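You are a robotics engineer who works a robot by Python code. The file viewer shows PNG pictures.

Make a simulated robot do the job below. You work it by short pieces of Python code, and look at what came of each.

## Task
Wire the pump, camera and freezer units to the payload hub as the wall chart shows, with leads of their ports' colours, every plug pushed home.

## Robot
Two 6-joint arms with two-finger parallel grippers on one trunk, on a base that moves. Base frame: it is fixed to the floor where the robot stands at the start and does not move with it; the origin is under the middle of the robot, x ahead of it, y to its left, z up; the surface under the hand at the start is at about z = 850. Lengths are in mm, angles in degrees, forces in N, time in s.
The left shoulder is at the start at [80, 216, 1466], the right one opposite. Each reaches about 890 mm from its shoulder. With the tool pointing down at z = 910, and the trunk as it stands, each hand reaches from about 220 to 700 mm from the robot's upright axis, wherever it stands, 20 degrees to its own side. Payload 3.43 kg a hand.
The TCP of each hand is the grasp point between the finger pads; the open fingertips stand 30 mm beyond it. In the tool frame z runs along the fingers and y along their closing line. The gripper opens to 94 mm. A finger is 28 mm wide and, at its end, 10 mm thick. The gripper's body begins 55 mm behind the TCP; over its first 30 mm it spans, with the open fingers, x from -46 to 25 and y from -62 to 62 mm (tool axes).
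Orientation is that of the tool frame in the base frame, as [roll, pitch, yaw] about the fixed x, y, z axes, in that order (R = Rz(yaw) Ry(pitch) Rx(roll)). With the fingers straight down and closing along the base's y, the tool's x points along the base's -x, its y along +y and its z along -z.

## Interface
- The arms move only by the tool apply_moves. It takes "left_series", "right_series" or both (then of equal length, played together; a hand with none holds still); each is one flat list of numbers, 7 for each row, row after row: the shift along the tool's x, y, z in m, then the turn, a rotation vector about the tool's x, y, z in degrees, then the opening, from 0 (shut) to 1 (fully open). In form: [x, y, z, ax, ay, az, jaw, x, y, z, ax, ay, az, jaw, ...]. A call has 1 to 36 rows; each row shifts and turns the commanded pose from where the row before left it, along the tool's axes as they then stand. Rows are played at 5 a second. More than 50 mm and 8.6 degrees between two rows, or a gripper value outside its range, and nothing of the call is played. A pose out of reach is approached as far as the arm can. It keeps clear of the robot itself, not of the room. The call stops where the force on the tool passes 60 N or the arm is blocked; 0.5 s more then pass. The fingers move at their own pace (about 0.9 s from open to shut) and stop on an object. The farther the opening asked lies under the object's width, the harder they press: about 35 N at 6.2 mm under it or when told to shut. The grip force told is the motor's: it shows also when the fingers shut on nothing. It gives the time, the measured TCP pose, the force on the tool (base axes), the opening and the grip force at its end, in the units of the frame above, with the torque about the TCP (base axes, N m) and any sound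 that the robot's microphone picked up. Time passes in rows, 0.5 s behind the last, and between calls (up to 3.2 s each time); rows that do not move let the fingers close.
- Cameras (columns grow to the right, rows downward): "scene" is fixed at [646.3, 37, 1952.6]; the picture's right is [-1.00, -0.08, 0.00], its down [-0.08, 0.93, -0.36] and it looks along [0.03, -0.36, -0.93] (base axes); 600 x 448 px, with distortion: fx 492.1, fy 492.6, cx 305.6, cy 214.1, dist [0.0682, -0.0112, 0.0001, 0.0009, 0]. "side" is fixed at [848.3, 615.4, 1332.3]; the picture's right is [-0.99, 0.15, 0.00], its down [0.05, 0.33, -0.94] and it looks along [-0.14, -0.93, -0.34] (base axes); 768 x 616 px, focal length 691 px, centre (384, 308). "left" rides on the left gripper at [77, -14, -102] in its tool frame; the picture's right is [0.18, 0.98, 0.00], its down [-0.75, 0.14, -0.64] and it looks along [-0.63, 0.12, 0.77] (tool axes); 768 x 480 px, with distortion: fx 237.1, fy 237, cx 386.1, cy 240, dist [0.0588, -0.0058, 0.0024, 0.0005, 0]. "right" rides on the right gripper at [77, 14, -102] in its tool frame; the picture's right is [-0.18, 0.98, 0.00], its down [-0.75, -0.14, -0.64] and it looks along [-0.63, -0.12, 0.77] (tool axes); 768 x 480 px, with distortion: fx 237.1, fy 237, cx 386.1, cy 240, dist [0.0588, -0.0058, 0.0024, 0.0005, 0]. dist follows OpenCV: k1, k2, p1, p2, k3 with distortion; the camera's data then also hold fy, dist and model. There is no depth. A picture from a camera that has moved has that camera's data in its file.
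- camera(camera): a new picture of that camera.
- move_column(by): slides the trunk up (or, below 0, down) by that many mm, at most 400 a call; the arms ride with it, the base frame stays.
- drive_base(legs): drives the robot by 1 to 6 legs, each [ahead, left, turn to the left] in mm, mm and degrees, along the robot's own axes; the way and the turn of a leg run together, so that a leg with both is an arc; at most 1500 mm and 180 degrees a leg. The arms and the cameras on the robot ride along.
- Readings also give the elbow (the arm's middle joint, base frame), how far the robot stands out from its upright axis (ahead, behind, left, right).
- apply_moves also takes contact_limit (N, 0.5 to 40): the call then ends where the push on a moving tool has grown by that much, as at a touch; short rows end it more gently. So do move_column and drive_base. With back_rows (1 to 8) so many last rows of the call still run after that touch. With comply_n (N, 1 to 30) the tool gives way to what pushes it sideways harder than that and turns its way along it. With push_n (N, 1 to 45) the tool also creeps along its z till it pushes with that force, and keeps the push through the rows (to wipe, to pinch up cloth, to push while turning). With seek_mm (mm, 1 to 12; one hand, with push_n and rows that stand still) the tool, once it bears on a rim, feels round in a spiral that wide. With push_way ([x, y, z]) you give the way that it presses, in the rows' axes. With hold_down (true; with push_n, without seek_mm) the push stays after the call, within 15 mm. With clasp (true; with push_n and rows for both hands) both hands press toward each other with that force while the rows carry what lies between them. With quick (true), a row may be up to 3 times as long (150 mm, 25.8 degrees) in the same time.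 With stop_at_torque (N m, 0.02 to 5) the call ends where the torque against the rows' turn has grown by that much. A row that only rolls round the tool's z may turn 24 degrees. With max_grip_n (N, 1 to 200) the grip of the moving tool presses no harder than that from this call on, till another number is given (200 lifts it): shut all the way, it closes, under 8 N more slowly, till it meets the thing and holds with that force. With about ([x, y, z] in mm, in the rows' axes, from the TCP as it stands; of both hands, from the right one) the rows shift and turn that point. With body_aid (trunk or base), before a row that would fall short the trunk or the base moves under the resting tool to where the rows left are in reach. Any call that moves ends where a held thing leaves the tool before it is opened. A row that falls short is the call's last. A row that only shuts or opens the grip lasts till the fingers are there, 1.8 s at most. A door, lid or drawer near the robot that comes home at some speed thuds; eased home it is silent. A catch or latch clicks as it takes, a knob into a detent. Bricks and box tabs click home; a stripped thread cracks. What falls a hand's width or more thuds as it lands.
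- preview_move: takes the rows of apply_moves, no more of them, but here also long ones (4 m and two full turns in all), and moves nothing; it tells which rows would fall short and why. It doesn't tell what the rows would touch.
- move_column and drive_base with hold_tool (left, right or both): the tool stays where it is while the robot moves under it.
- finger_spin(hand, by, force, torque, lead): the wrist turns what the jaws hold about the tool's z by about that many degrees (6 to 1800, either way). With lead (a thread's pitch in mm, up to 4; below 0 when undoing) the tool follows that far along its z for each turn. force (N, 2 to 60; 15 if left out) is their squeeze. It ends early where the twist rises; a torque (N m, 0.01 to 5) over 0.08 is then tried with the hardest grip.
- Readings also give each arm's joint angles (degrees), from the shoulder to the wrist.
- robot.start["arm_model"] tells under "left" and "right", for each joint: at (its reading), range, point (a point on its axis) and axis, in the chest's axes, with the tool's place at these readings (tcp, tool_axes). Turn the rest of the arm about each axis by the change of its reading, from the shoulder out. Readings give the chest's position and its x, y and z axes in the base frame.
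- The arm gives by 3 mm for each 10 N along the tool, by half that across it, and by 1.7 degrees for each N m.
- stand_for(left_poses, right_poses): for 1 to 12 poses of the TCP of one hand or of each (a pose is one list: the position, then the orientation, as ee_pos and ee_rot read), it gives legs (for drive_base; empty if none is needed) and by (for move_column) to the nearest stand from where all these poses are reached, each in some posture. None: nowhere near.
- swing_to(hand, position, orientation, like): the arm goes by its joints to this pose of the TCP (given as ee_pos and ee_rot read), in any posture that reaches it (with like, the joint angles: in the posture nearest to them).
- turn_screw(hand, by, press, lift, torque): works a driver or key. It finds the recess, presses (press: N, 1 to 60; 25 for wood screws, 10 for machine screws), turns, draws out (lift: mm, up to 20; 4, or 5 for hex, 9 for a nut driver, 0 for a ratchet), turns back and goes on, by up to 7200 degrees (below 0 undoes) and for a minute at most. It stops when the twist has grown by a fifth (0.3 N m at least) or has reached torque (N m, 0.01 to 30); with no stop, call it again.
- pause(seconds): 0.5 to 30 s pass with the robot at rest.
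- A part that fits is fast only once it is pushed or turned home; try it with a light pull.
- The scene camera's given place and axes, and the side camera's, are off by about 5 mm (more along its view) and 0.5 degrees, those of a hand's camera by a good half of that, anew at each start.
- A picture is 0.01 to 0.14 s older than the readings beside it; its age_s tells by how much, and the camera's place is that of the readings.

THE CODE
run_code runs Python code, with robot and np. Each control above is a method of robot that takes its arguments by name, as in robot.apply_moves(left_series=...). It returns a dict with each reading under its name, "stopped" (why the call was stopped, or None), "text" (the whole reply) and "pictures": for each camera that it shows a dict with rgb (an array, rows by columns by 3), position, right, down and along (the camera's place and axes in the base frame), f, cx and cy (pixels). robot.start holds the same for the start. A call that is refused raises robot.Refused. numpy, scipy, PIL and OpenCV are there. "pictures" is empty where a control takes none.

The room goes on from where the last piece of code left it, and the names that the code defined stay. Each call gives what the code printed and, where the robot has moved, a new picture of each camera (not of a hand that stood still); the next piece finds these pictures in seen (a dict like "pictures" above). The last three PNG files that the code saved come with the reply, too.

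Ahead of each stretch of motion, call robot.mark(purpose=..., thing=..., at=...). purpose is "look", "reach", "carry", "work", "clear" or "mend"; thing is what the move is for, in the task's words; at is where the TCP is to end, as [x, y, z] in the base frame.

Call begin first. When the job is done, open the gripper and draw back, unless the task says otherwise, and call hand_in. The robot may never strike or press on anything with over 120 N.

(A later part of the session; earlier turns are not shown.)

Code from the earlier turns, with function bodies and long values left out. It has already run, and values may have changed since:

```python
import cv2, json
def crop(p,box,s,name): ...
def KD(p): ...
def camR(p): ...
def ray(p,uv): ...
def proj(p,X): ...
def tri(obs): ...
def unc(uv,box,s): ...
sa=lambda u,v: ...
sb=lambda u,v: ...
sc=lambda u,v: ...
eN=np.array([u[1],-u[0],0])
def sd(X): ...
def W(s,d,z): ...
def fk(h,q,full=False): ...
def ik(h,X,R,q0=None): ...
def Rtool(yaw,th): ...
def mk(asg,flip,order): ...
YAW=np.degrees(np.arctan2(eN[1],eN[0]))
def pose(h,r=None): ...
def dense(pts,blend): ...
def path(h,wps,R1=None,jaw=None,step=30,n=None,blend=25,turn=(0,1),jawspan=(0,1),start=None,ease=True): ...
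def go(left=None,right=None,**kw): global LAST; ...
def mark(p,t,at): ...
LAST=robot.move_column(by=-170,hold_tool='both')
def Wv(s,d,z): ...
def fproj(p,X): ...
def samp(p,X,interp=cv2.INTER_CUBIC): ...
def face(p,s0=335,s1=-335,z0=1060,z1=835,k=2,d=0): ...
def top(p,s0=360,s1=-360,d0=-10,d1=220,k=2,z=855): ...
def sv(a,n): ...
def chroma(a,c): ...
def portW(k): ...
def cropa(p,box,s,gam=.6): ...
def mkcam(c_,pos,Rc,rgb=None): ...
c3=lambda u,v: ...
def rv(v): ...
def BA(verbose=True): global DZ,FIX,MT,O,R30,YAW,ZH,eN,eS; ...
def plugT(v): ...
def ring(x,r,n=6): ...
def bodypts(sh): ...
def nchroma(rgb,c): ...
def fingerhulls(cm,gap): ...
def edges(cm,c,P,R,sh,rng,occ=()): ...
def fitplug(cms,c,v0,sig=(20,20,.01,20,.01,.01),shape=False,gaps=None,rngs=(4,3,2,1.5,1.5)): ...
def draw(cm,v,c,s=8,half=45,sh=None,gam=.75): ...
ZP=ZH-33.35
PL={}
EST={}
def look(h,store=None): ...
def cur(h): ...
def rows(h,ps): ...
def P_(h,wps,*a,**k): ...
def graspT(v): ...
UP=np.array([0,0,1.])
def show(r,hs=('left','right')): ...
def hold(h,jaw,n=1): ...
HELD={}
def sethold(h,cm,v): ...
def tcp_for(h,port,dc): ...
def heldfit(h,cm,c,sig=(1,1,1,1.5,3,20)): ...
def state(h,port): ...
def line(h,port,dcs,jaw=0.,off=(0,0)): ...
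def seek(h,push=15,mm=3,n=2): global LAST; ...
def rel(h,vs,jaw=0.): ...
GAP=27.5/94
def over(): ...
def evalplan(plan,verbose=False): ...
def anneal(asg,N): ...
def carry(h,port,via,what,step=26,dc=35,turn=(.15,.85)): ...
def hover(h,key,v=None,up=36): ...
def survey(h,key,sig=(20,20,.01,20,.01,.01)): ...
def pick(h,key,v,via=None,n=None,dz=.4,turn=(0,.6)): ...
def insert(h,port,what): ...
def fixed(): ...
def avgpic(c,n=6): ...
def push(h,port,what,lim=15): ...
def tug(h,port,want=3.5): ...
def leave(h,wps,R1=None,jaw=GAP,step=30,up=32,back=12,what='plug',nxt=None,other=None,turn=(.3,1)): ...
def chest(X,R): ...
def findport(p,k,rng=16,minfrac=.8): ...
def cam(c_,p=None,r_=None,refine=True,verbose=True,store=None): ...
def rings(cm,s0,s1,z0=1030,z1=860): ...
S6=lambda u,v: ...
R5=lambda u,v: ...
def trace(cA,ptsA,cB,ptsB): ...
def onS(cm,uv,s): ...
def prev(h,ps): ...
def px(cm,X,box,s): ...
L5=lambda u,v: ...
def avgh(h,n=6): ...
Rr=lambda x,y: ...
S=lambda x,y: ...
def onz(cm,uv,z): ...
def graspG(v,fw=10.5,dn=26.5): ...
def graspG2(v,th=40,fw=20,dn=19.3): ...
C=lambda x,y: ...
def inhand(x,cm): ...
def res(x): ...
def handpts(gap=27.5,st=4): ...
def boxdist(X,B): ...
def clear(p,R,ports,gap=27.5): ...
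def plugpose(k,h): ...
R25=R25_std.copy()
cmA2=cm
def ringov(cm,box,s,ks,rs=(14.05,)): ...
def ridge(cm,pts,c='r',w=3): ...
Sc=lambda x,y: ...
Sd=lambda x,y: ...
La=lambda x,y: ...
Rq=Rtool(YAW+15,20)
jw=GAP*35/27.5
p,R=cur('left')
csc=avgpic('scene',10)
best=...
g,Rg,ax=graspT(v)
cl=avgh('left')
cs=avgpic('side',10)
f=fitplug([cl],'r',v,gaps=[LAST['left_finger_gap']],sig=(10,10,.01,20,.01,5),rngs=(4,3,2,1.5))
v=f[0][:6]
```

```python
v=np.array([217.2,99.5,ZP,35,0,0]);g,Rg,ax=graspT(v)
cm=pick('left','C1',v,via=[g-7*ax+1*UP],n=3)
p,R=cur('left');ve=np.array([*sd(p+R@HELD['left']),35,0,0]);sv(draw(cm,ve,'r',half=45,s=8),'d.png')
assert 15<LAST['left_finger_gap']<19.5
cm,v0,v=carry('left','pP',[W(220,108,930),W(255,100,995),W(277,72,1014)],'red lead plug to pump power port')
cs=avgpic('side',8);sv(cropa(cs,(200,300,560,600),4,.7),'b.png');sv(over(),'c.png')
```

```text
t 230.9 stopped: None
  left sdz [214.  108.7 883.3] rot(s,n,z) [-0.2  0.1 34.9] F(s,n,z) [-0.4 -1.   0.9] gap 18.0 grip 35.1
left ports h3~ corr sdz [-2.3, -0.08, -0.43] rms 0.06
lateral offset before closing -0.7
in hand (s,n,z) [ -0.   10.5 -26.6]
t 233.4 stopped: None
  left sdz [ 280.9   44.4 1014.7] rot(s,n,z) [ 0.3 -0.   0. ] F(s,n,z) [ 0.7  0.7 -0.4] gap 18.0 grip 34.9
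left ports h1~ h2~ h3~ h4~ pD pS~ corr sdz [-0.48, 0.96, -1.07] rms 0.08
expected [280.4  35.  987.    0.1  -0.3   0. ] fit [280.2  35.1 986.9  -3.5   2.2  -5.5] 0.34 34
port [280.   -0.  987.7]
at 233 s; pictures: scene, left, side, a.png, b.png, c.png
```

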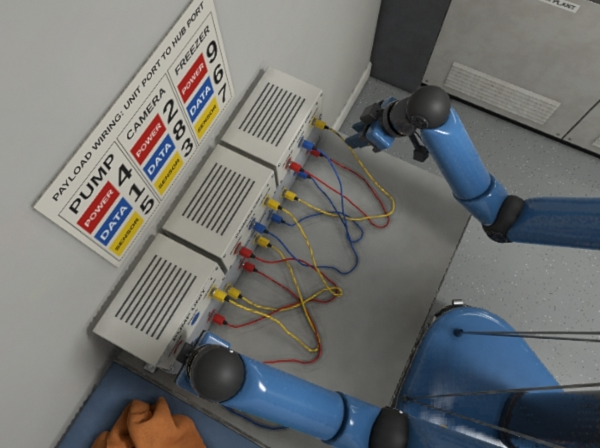

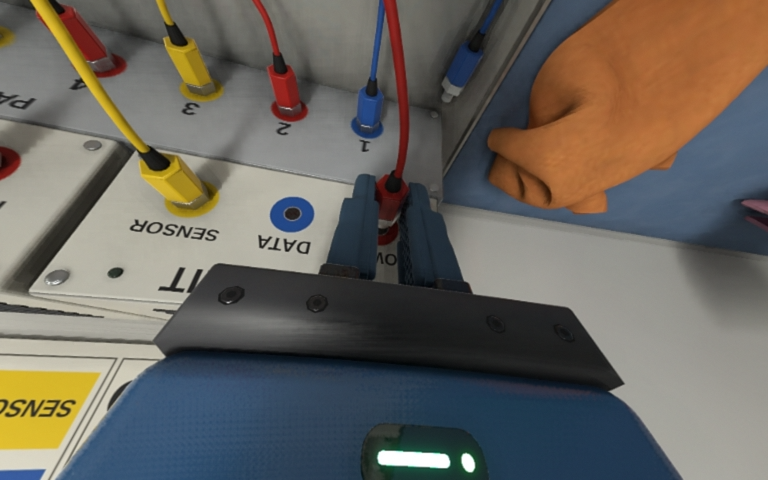

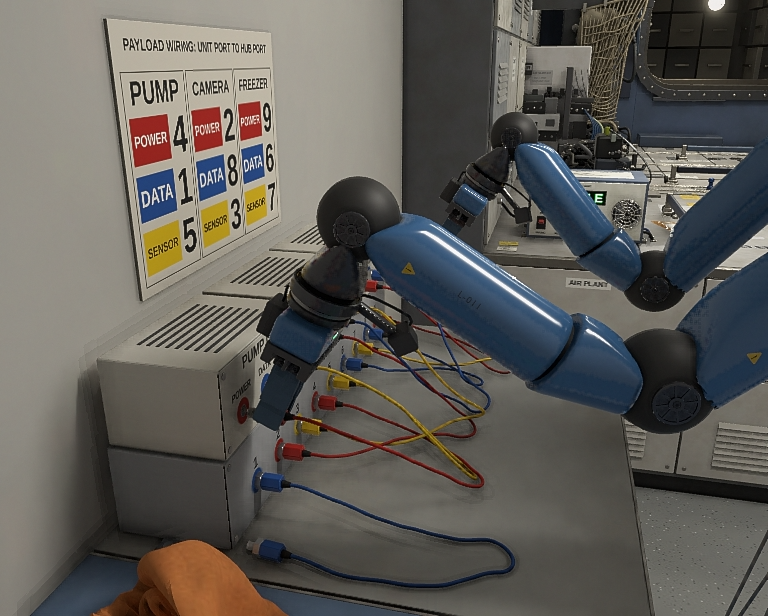

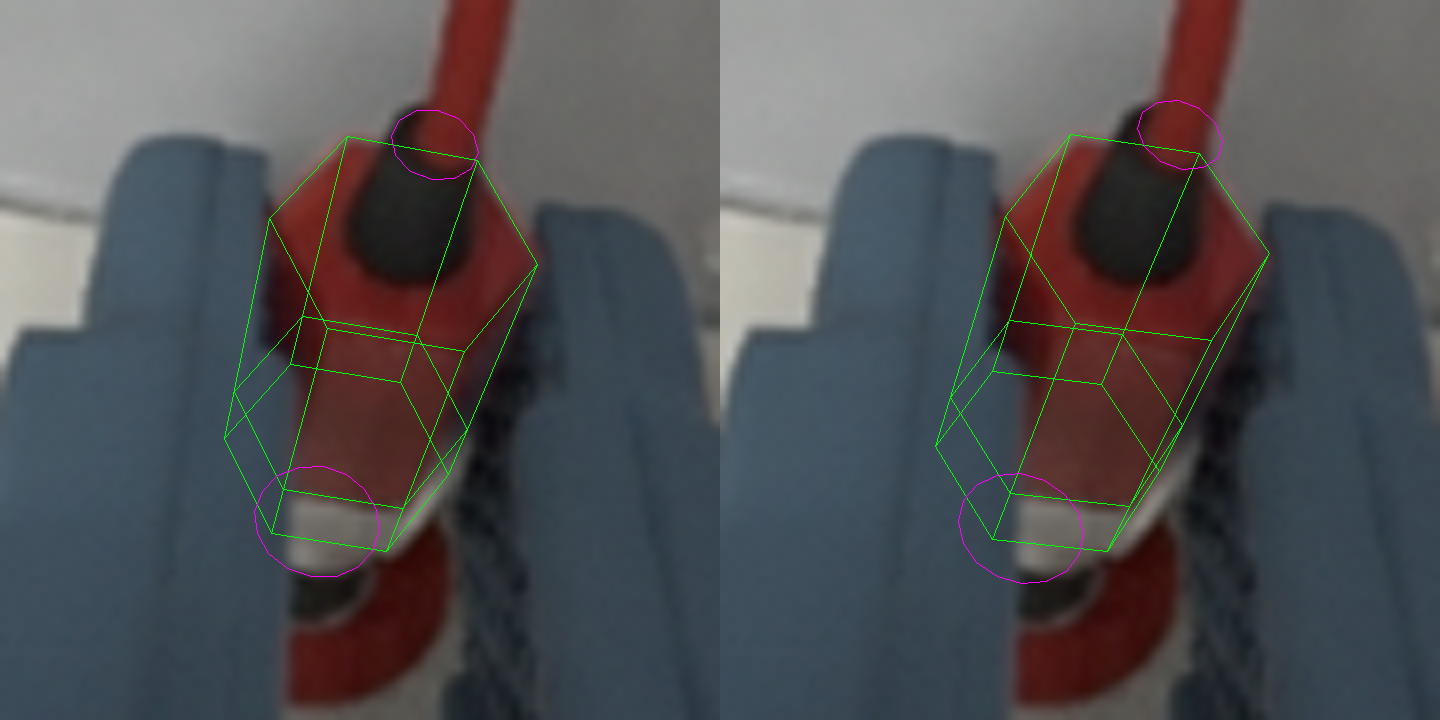

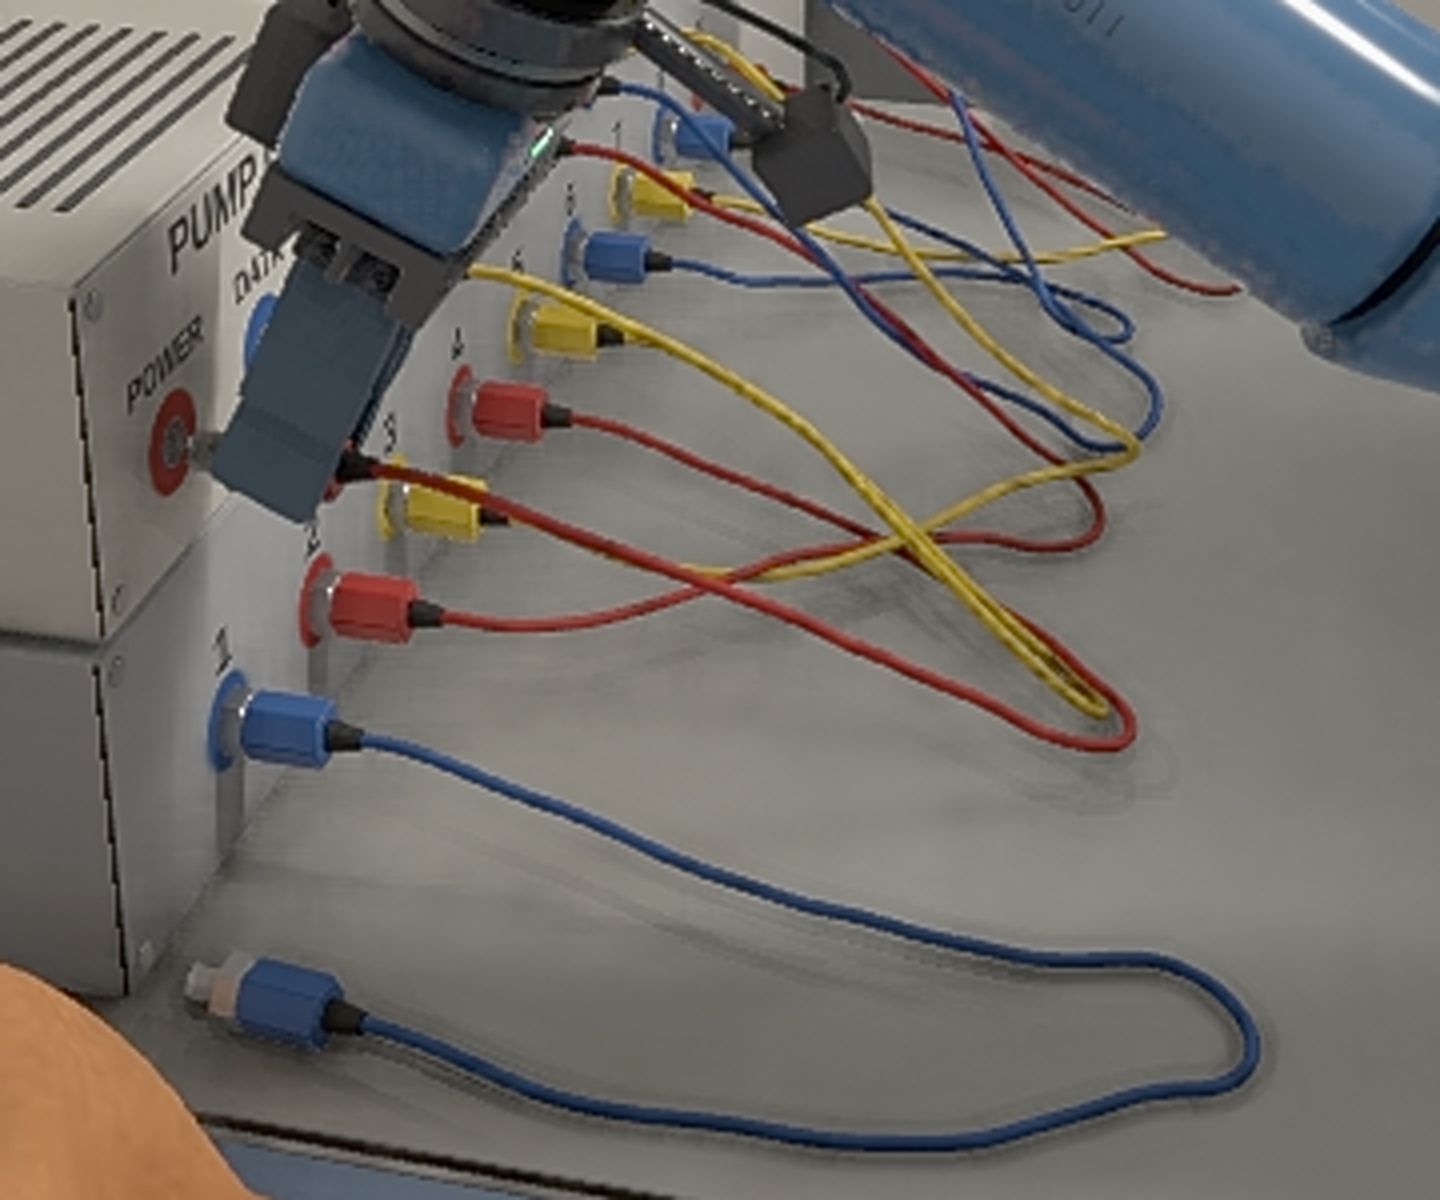

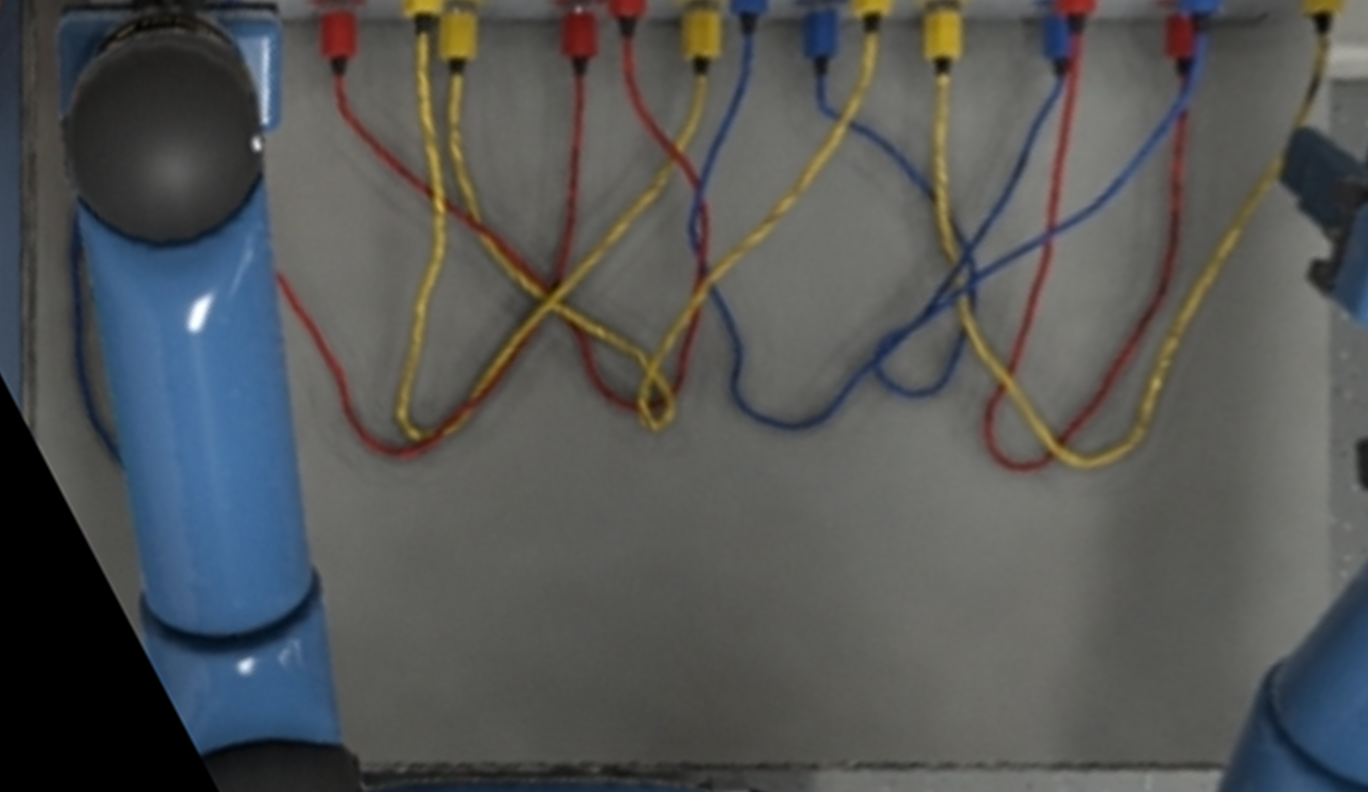

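```python
ok=insert('left','pP','red lead plug into pump power port');print(ok)
```

```text
t 235.7 stopped: stopped in row 9 (left hand): the force on the tool changed by as much as was asked; the commanded pose now lies on the row's line, as far along as the tool got
  left sdz [ 280.3   28.2 1016. ] rot(s,n,z) [ 0.6  0.1 -0.5] F(s,n,z) [-2.2 -4.2 -0.2] gap 18.0 grip 34.9
   ['heard: snap', "stopped in row 9 (left hand): the force on the tool changed by as much as was asked; the commanded pose now lies on the row's line, as far along as the tool got"]
left ports h1~ h2~ h3~ h4~ pD pS~ corr sdz [-0.25, 0.77, -0.99] rms 0.08
plug centre rel. port (s,d,z) [-0.  18.7  0.6]
t 236.6 stopped: None
  left sdz [ 280.1   28.7 1015.5] rot(s,n,z) [-0.4 -0.1  0.1] F(s,n,z) [-0.1  4.4  1.7] gap 18.0 grip 35.1
left ports h1~ h2~ h3~ h4~ pD pS~ corr sdz [-0.31, 1.0, -1.0] rms 0.08
plug centre rel. port (s,d,z) [-0.2 19.   0.3]
pull 4.4 N, moved 0.7 mm HOLDS
True
at 237 s; pictures: scene, left, side, a.png
```

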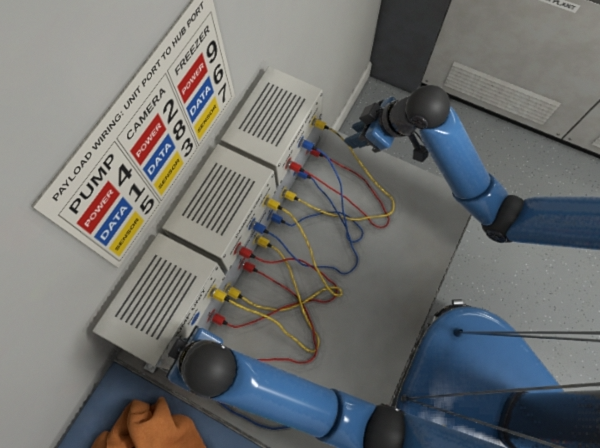

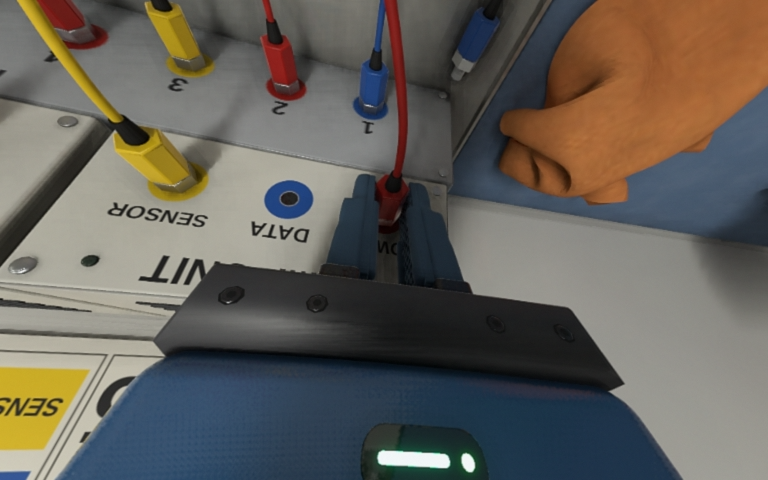

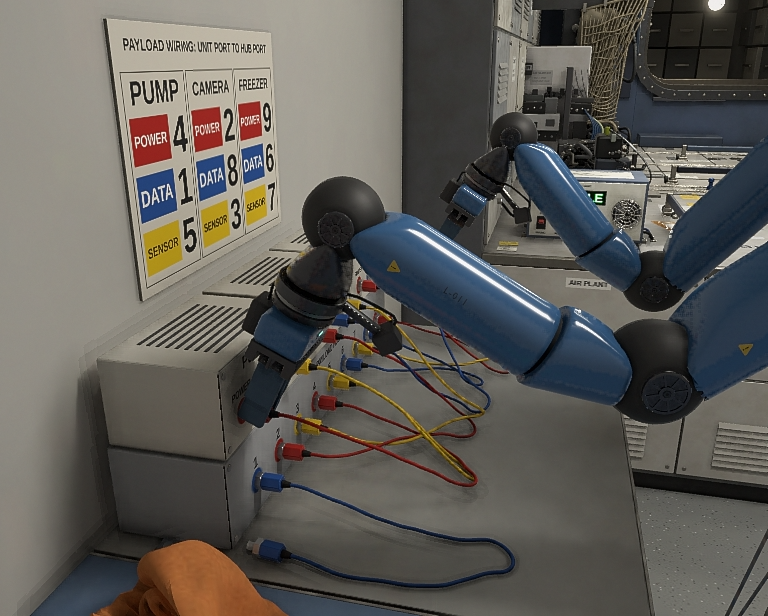

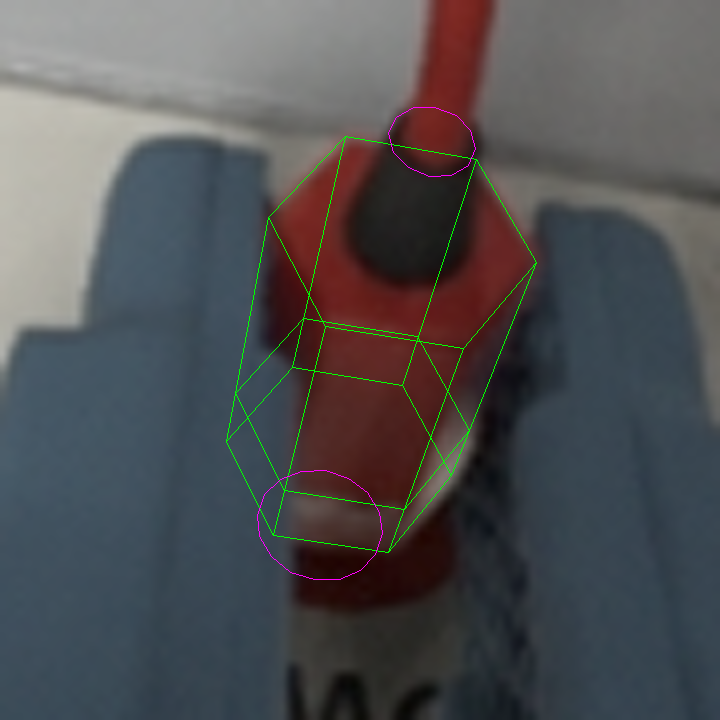

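```python
cl=avgh('left');EST['left']=(LAST['time'],cl['tcp'],cl['R']);cs=avgpic('side',10);csc=avgpic('scene',10)
f=fitplug([cl,cs],'b',PL['A1'],sig=(10,10,.5,20,1,20));print(f);vA=f[0][:6]
# visual hull of the cloth from three views
def om(cm):
    h=cv2.cvtColor(cm['rgb'],cv2.COLOR_RGB2HSV);m=((h[...,0]>7)&(h[...,0]<17)&(h[...,1]>90)).astype(np.uint8);return cv2.dilate(m,np.ones((3,3),np.uint8))
s_,d_,z_=np.meshgrid(np.arange(340,560,4),np.arange(-60,260,4),np.arange(850,1020,4));X=Wv(s_,d_,z_);ok=np.ones(s_.shape,bool);seen_n=np.zeros(s_.shape)
for c_ in (cl,cs,csc,cmA2):
    uv=fproj(c_,X).round().astype(int);H,Wd=c_['rgb'].shape[:2];ins=(uv[...,0]>=0)&(uv[...,0]<Wd)&(uv[...,1]>=0)&(uv[...,1]<H)
    m=om(c_)[np.clip(uv[...,1],0,H-1),np.clip(uv[...,0],0,Wd-1)]>0;ok&=m|~ins;seen_n+=ins
ok&=seen_n>=3
for z0 in range(850,1000,20):
    k=ok&(z_>=z0)&(z_<z0+20)
    if k.any(): print(z0,'min s',s_[k].min(),'at d',d_[k][s_[k].argmin()])
sv(np.hstack([draw(cl,vA,'b',half=45,s=8),draw(cs,vA,'b',half=30,s=12)]),'a.png')
```

```text
left ports h1~ h2~ h3~ h4~ pD pS~ corr sdz [-0.31, 0.98, -1.0] rms 0.09
(array([328.6,  45. , 856.1,  -5.5,  -0.3,   3.2,   9.3,  21.5]), 0.2856839728127286, 144)
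850 min s 380 at d -8
870 min s 376 at d 0
890 min s 380 at d 0
910 min s 380 at d 28
930 min s 384 at d 28
at 237 s; pictures: a.png
```

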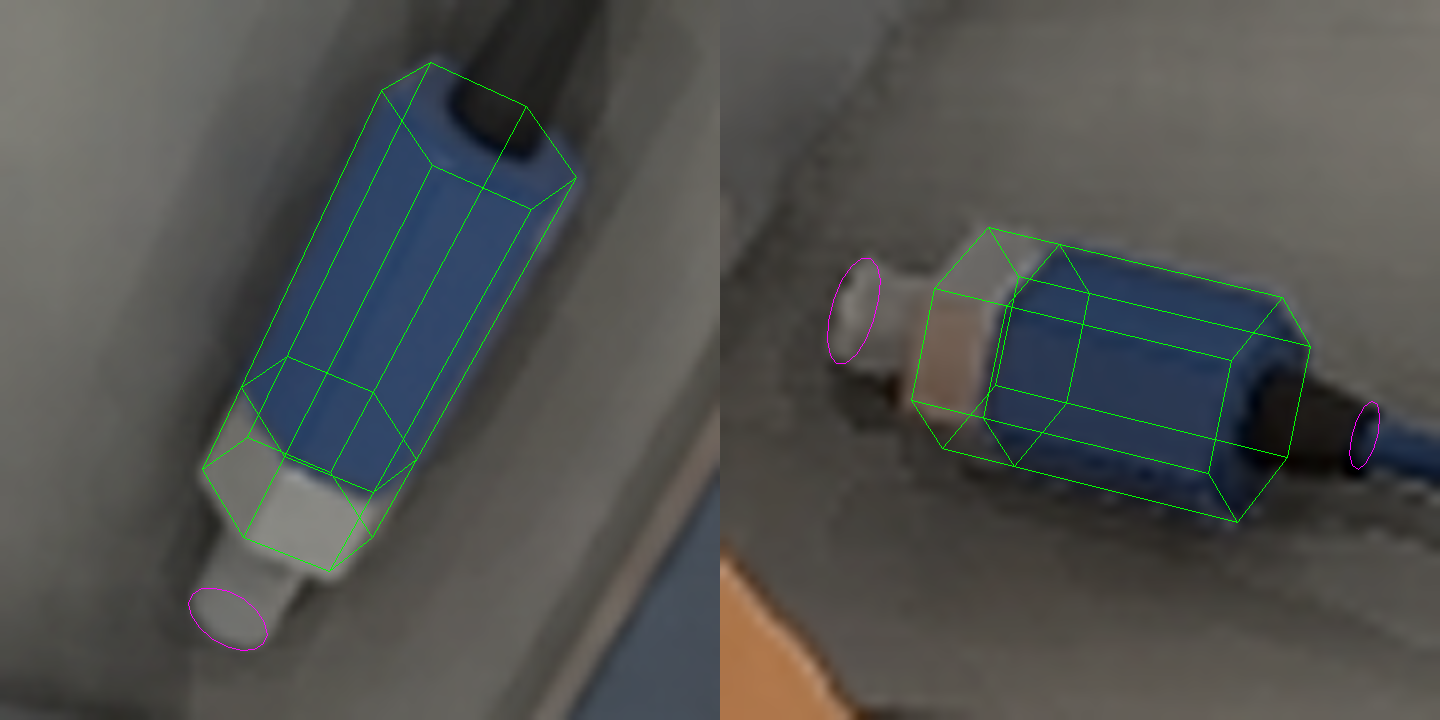

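```python
PL['A1']=np.array([328.6,45,ZP,-5,0,0]);g,Rg,ax=graspT(PL['A1']);hp,_=hover('left','A1')
Xc=X[ok];cc=[boxdist((Xc-q)@Rg,handpts()).min() for q in (g,hp)];print('cloth clearance',cc,clear(g,Rg,['pP','h1']),clear(hp,Rg,['pP','h1']))
if min(cc)>6:
    leave('left',[W(325,62,1035),W(331,70,975),hp],Rg,what='red lead plug in pump power port',nxt='blue lead plug for pump data',step=28)
    cm,v=survey('left','A1')
```

```text
cloth clearance [np.float64(17.75472654132102), np.float64(25.48047310405846)] {'pP': (np.float64(29.1), 1), 'h1': (np.float64(32.7), 3)} {'pP': (np.float64(24.4), 0), 'h1': (np.float64(35.8), 5)}
t 237.4 stopped: None
  left sdz [ 280.9   30.3 1014.3] rot(s,n,z) [-0.3  0.   0.1] F(s,n,z) [0.1 0.4 0.2] gap 28.4 grip 0.0
t 239.7 stopped: None
  left sdz [329.7  58.6 917.7] rot(s,n,z) [ 0.4  0.1 -5.2] F(s,n,z) [-0.  -0.1  0.6] gap 28.4 grip 0.1
left ports h1~ h2~ h3~ pS~ corr sdz [-0.67, 1.55, 0.34] rms 0.07
A1 was [328.6  45.  856.3  -5. ] now [328.7  45.1 856.3  -6.9] 0.31 81
at 240 s; pictures: scene, left, side, a.png, b.png
```

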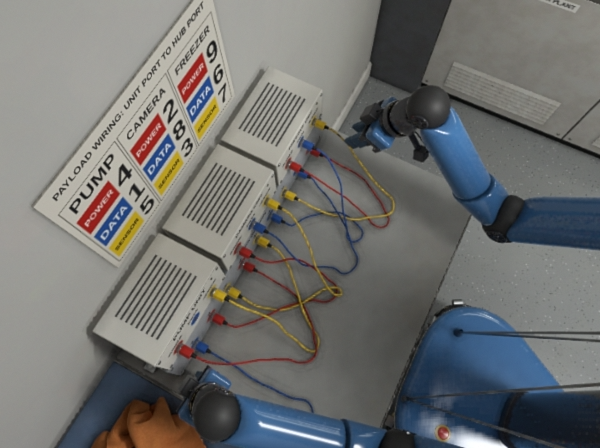

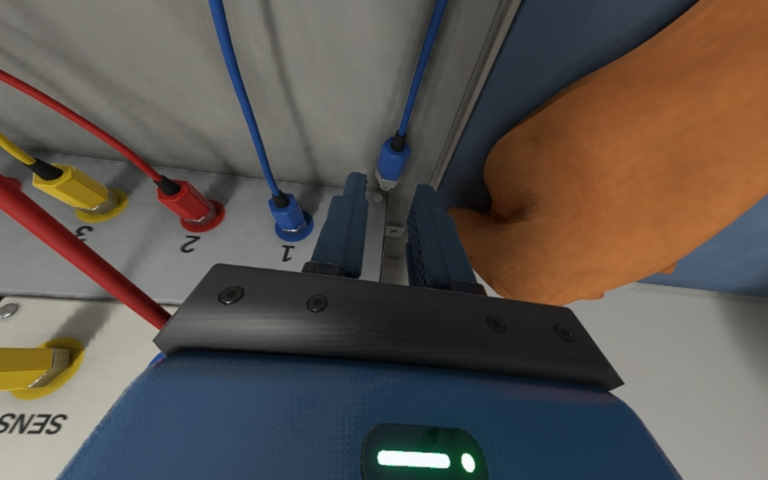

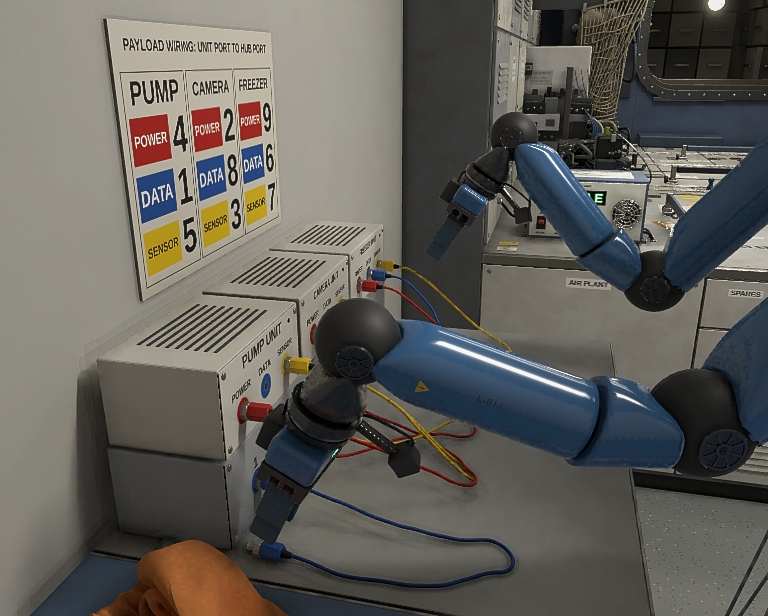

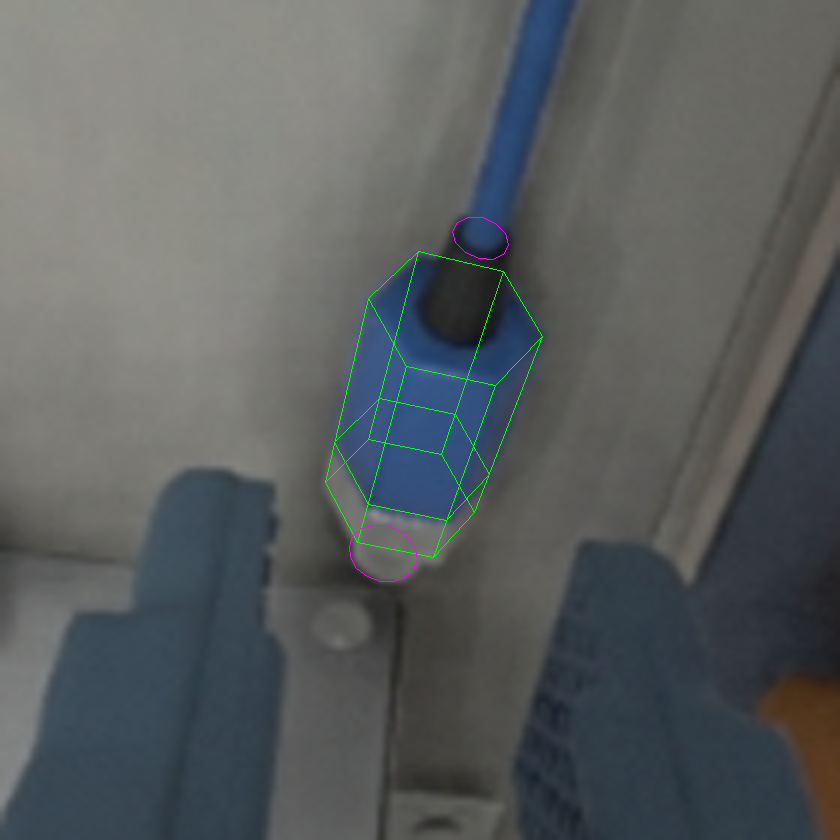

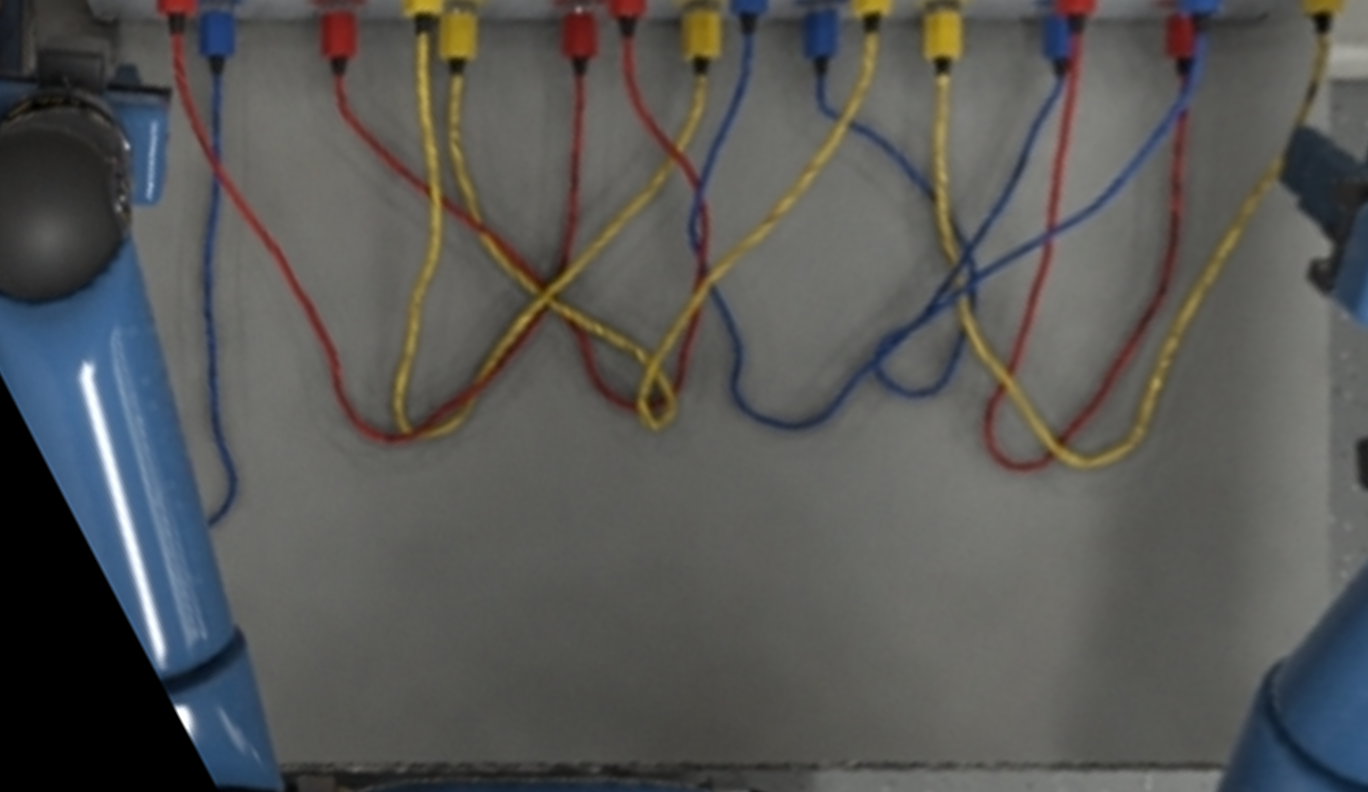

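```python
v[3]=-6
cm=pick('left','A1',v)
assert 15<LAST['left_finger_gap']<19.5
via=[W(329,72,930),W(324,105,1010),W(280,118,1026),W(224,92,1020)]
t=robot.preview_move(left_series=rows('left',P_('left',via+[tcp_for('left','pD',35)],R25,step=26,turn=(.15,.85))))['text'];print(t)
if 'every row' in t:
    cm,v0,v=carry('left','pD',via,'blue lead plug to pump data port')
    cs=avgpic('side',8);sv(cropa(cs,(200,300,560,600),4,.7),'b.png')
```

```text
t 241.9 stopped: None
  left sdz [330.   55.8 883.5] rot(s,n,z) [-0.2  0.1 -5.9] F(s,n,z) [0.6 0.3 0.9] gap 18.1 grip 34.4
left ports h2~ h3~ corr sdz [-0.45, 0.56, -0.35] rms 0.02
lateral offset before closing 0.2
in hand (s,n,z) [ -0.   11.2 -26.9]
every row is in reach
t 245.2 stopped: None
  left sdz [ 221.3   44.3 1014.6] rot(s,n,z) [ 0.1 -0.1 -0.2] F(s,n,z) [ 0.1 -0.8 -0.7] gap 18.1 grip 34.9
left ports h1~ h2~ h3~ h4~ h5~ pP~ pS~ cP~ corr sdz [0.54, 0.95, 0.02] rms 0.05
expected [221.7  34.1 987.7  -0.2  -0.1   0. ] fit [221.7  34.6 987.5  -2.3   1.3  -1.3] 0.23 32
port [220.    0.  987.7]
at 246 s; pictures: scene, left, side, a.png, b.png
```

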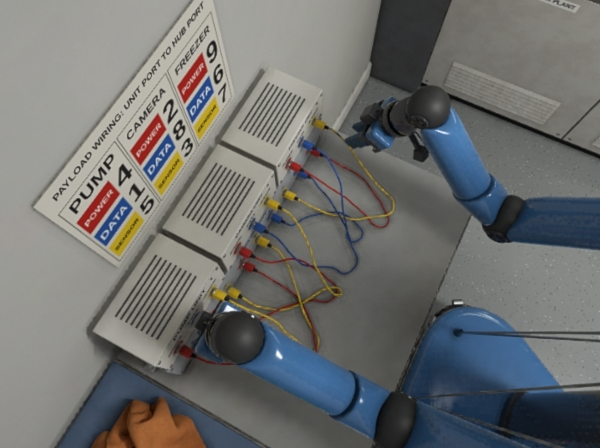

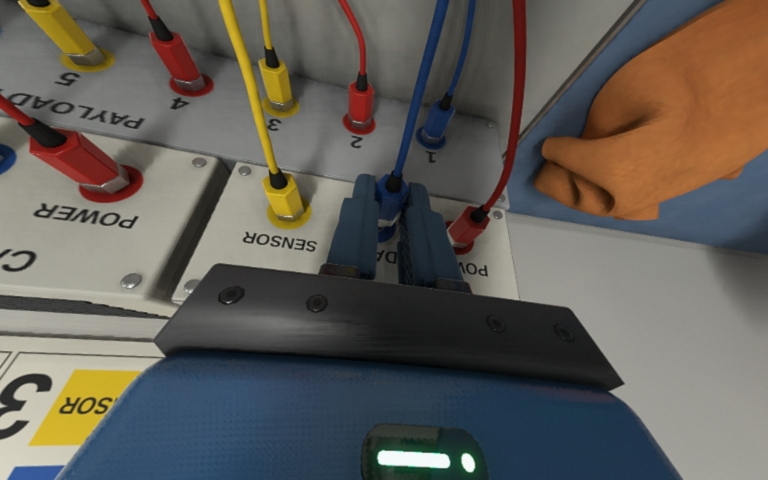

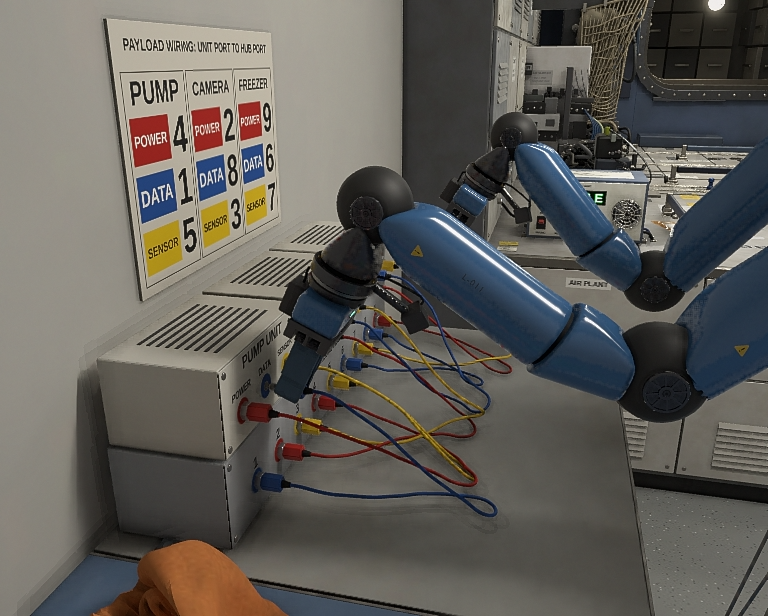

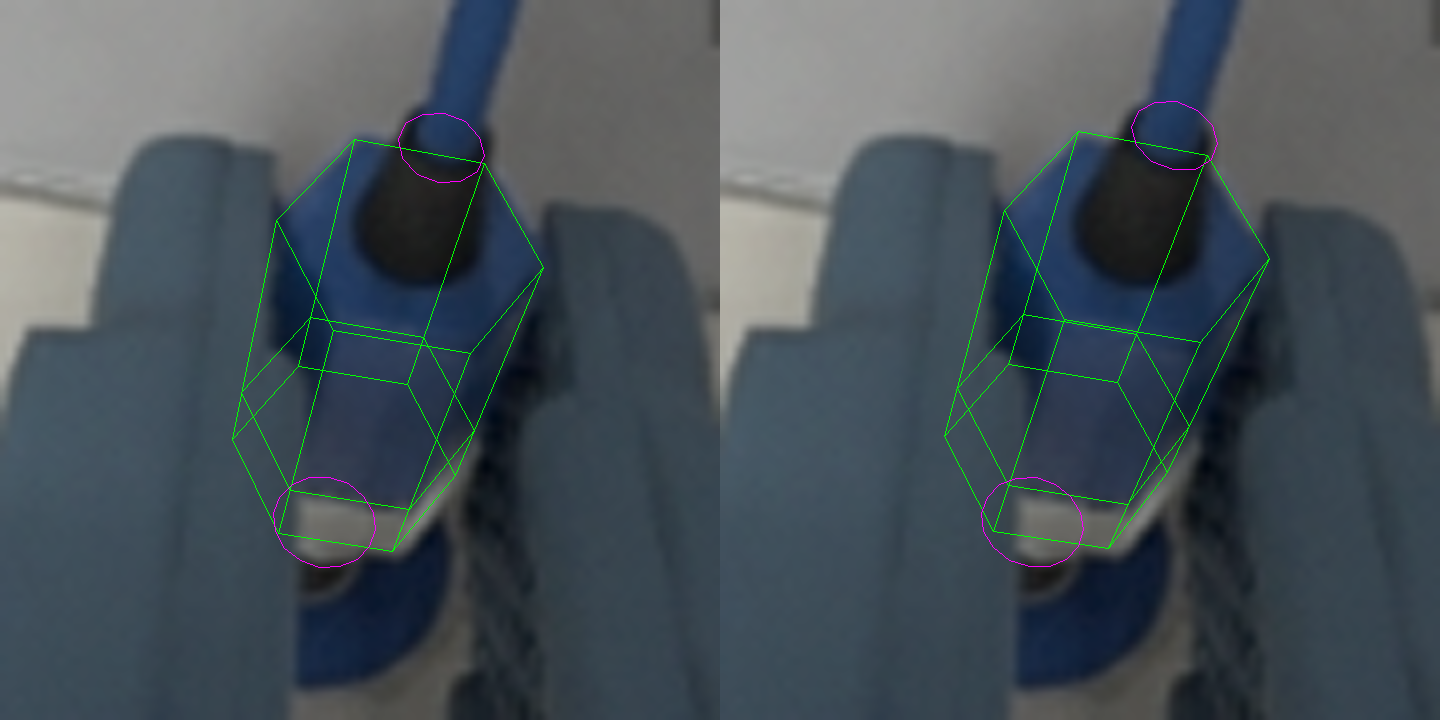

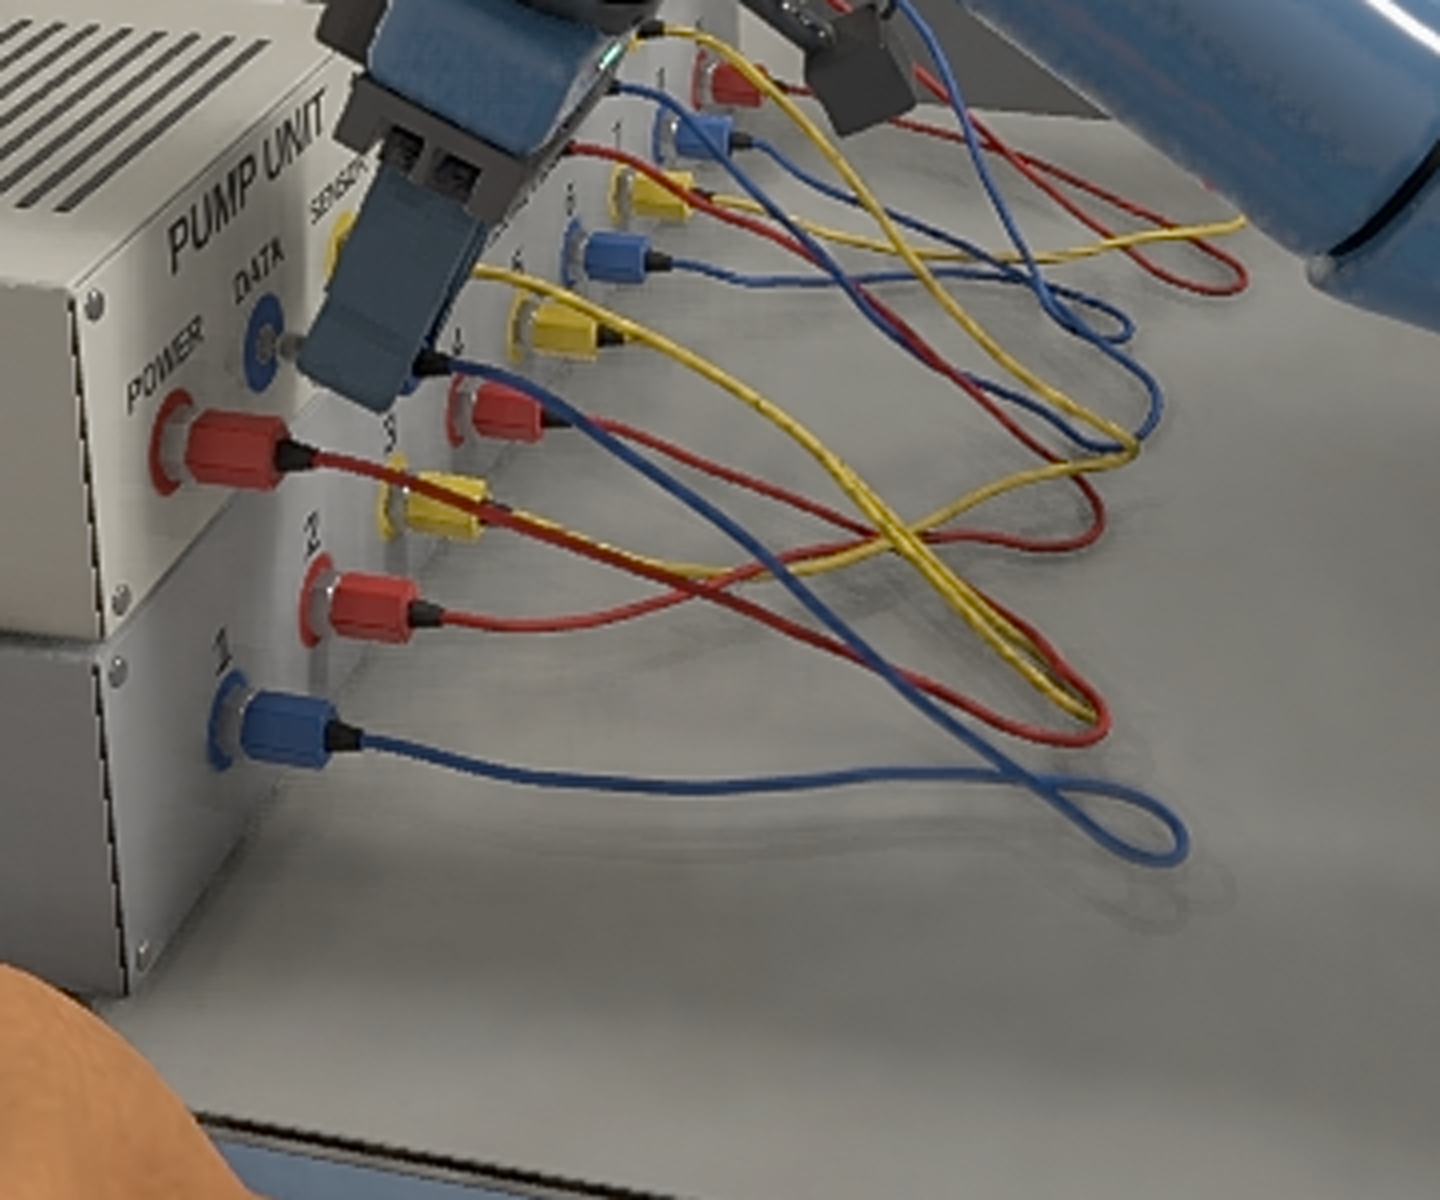

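```python
HELD['left']=R25.T@(10.6*eN-26.8*UP)
ok=insert('left','pD','blue lead plug into pump data port');print(ok)
```

```text
t 249.1 stopped: stopped in row 9 (left hand): the force on the tool changed by as much as was asked; the commanded pose now lies on the row's line, as far along as the tool got
  left sdz [ 220.9   27.9 1014.9] rot(s,n,z) [0.7 0.1 0.1] F(s,n,z) [ 0.3 -7.2  0.8] gap 18.1 grip 35.4
   ['heard: snap', "stopped in row 9 (left hand): the force on the tool changed by as much as was asked; the commanded pose now lies on the row's line, as far along as the tool got"]
left ports h1~ h2~ h3~ h4~ h5~ pP~ pS~ cP~ corr sdz [-0.98, 0.84, -0.07] rms 0.05
plug centre rel. port (s,d,z) [-0.  18.4  0.2]
t 250.0 stopped: None
  left sdz [ 221.    28.2 1014.4] rot(s,n,z) [-0.2 -0.1  0.1] F(s,n,z) [0.5 3.5 1.2] gap 18.1 grip 34.4
left ports h1~ h2~ h3~ h4~ h5~ pP~ pS~ cP~ corr sdz [-0.99, 0.89, -0.07] rms 0.05
plug centre rel. port (s,d,z) [-0.1 18.4 -0.1]
pull 3.5 N, moved 0.4 mm HOLDS
True
at 250 s; pictures: scene, left, side, a.png
```

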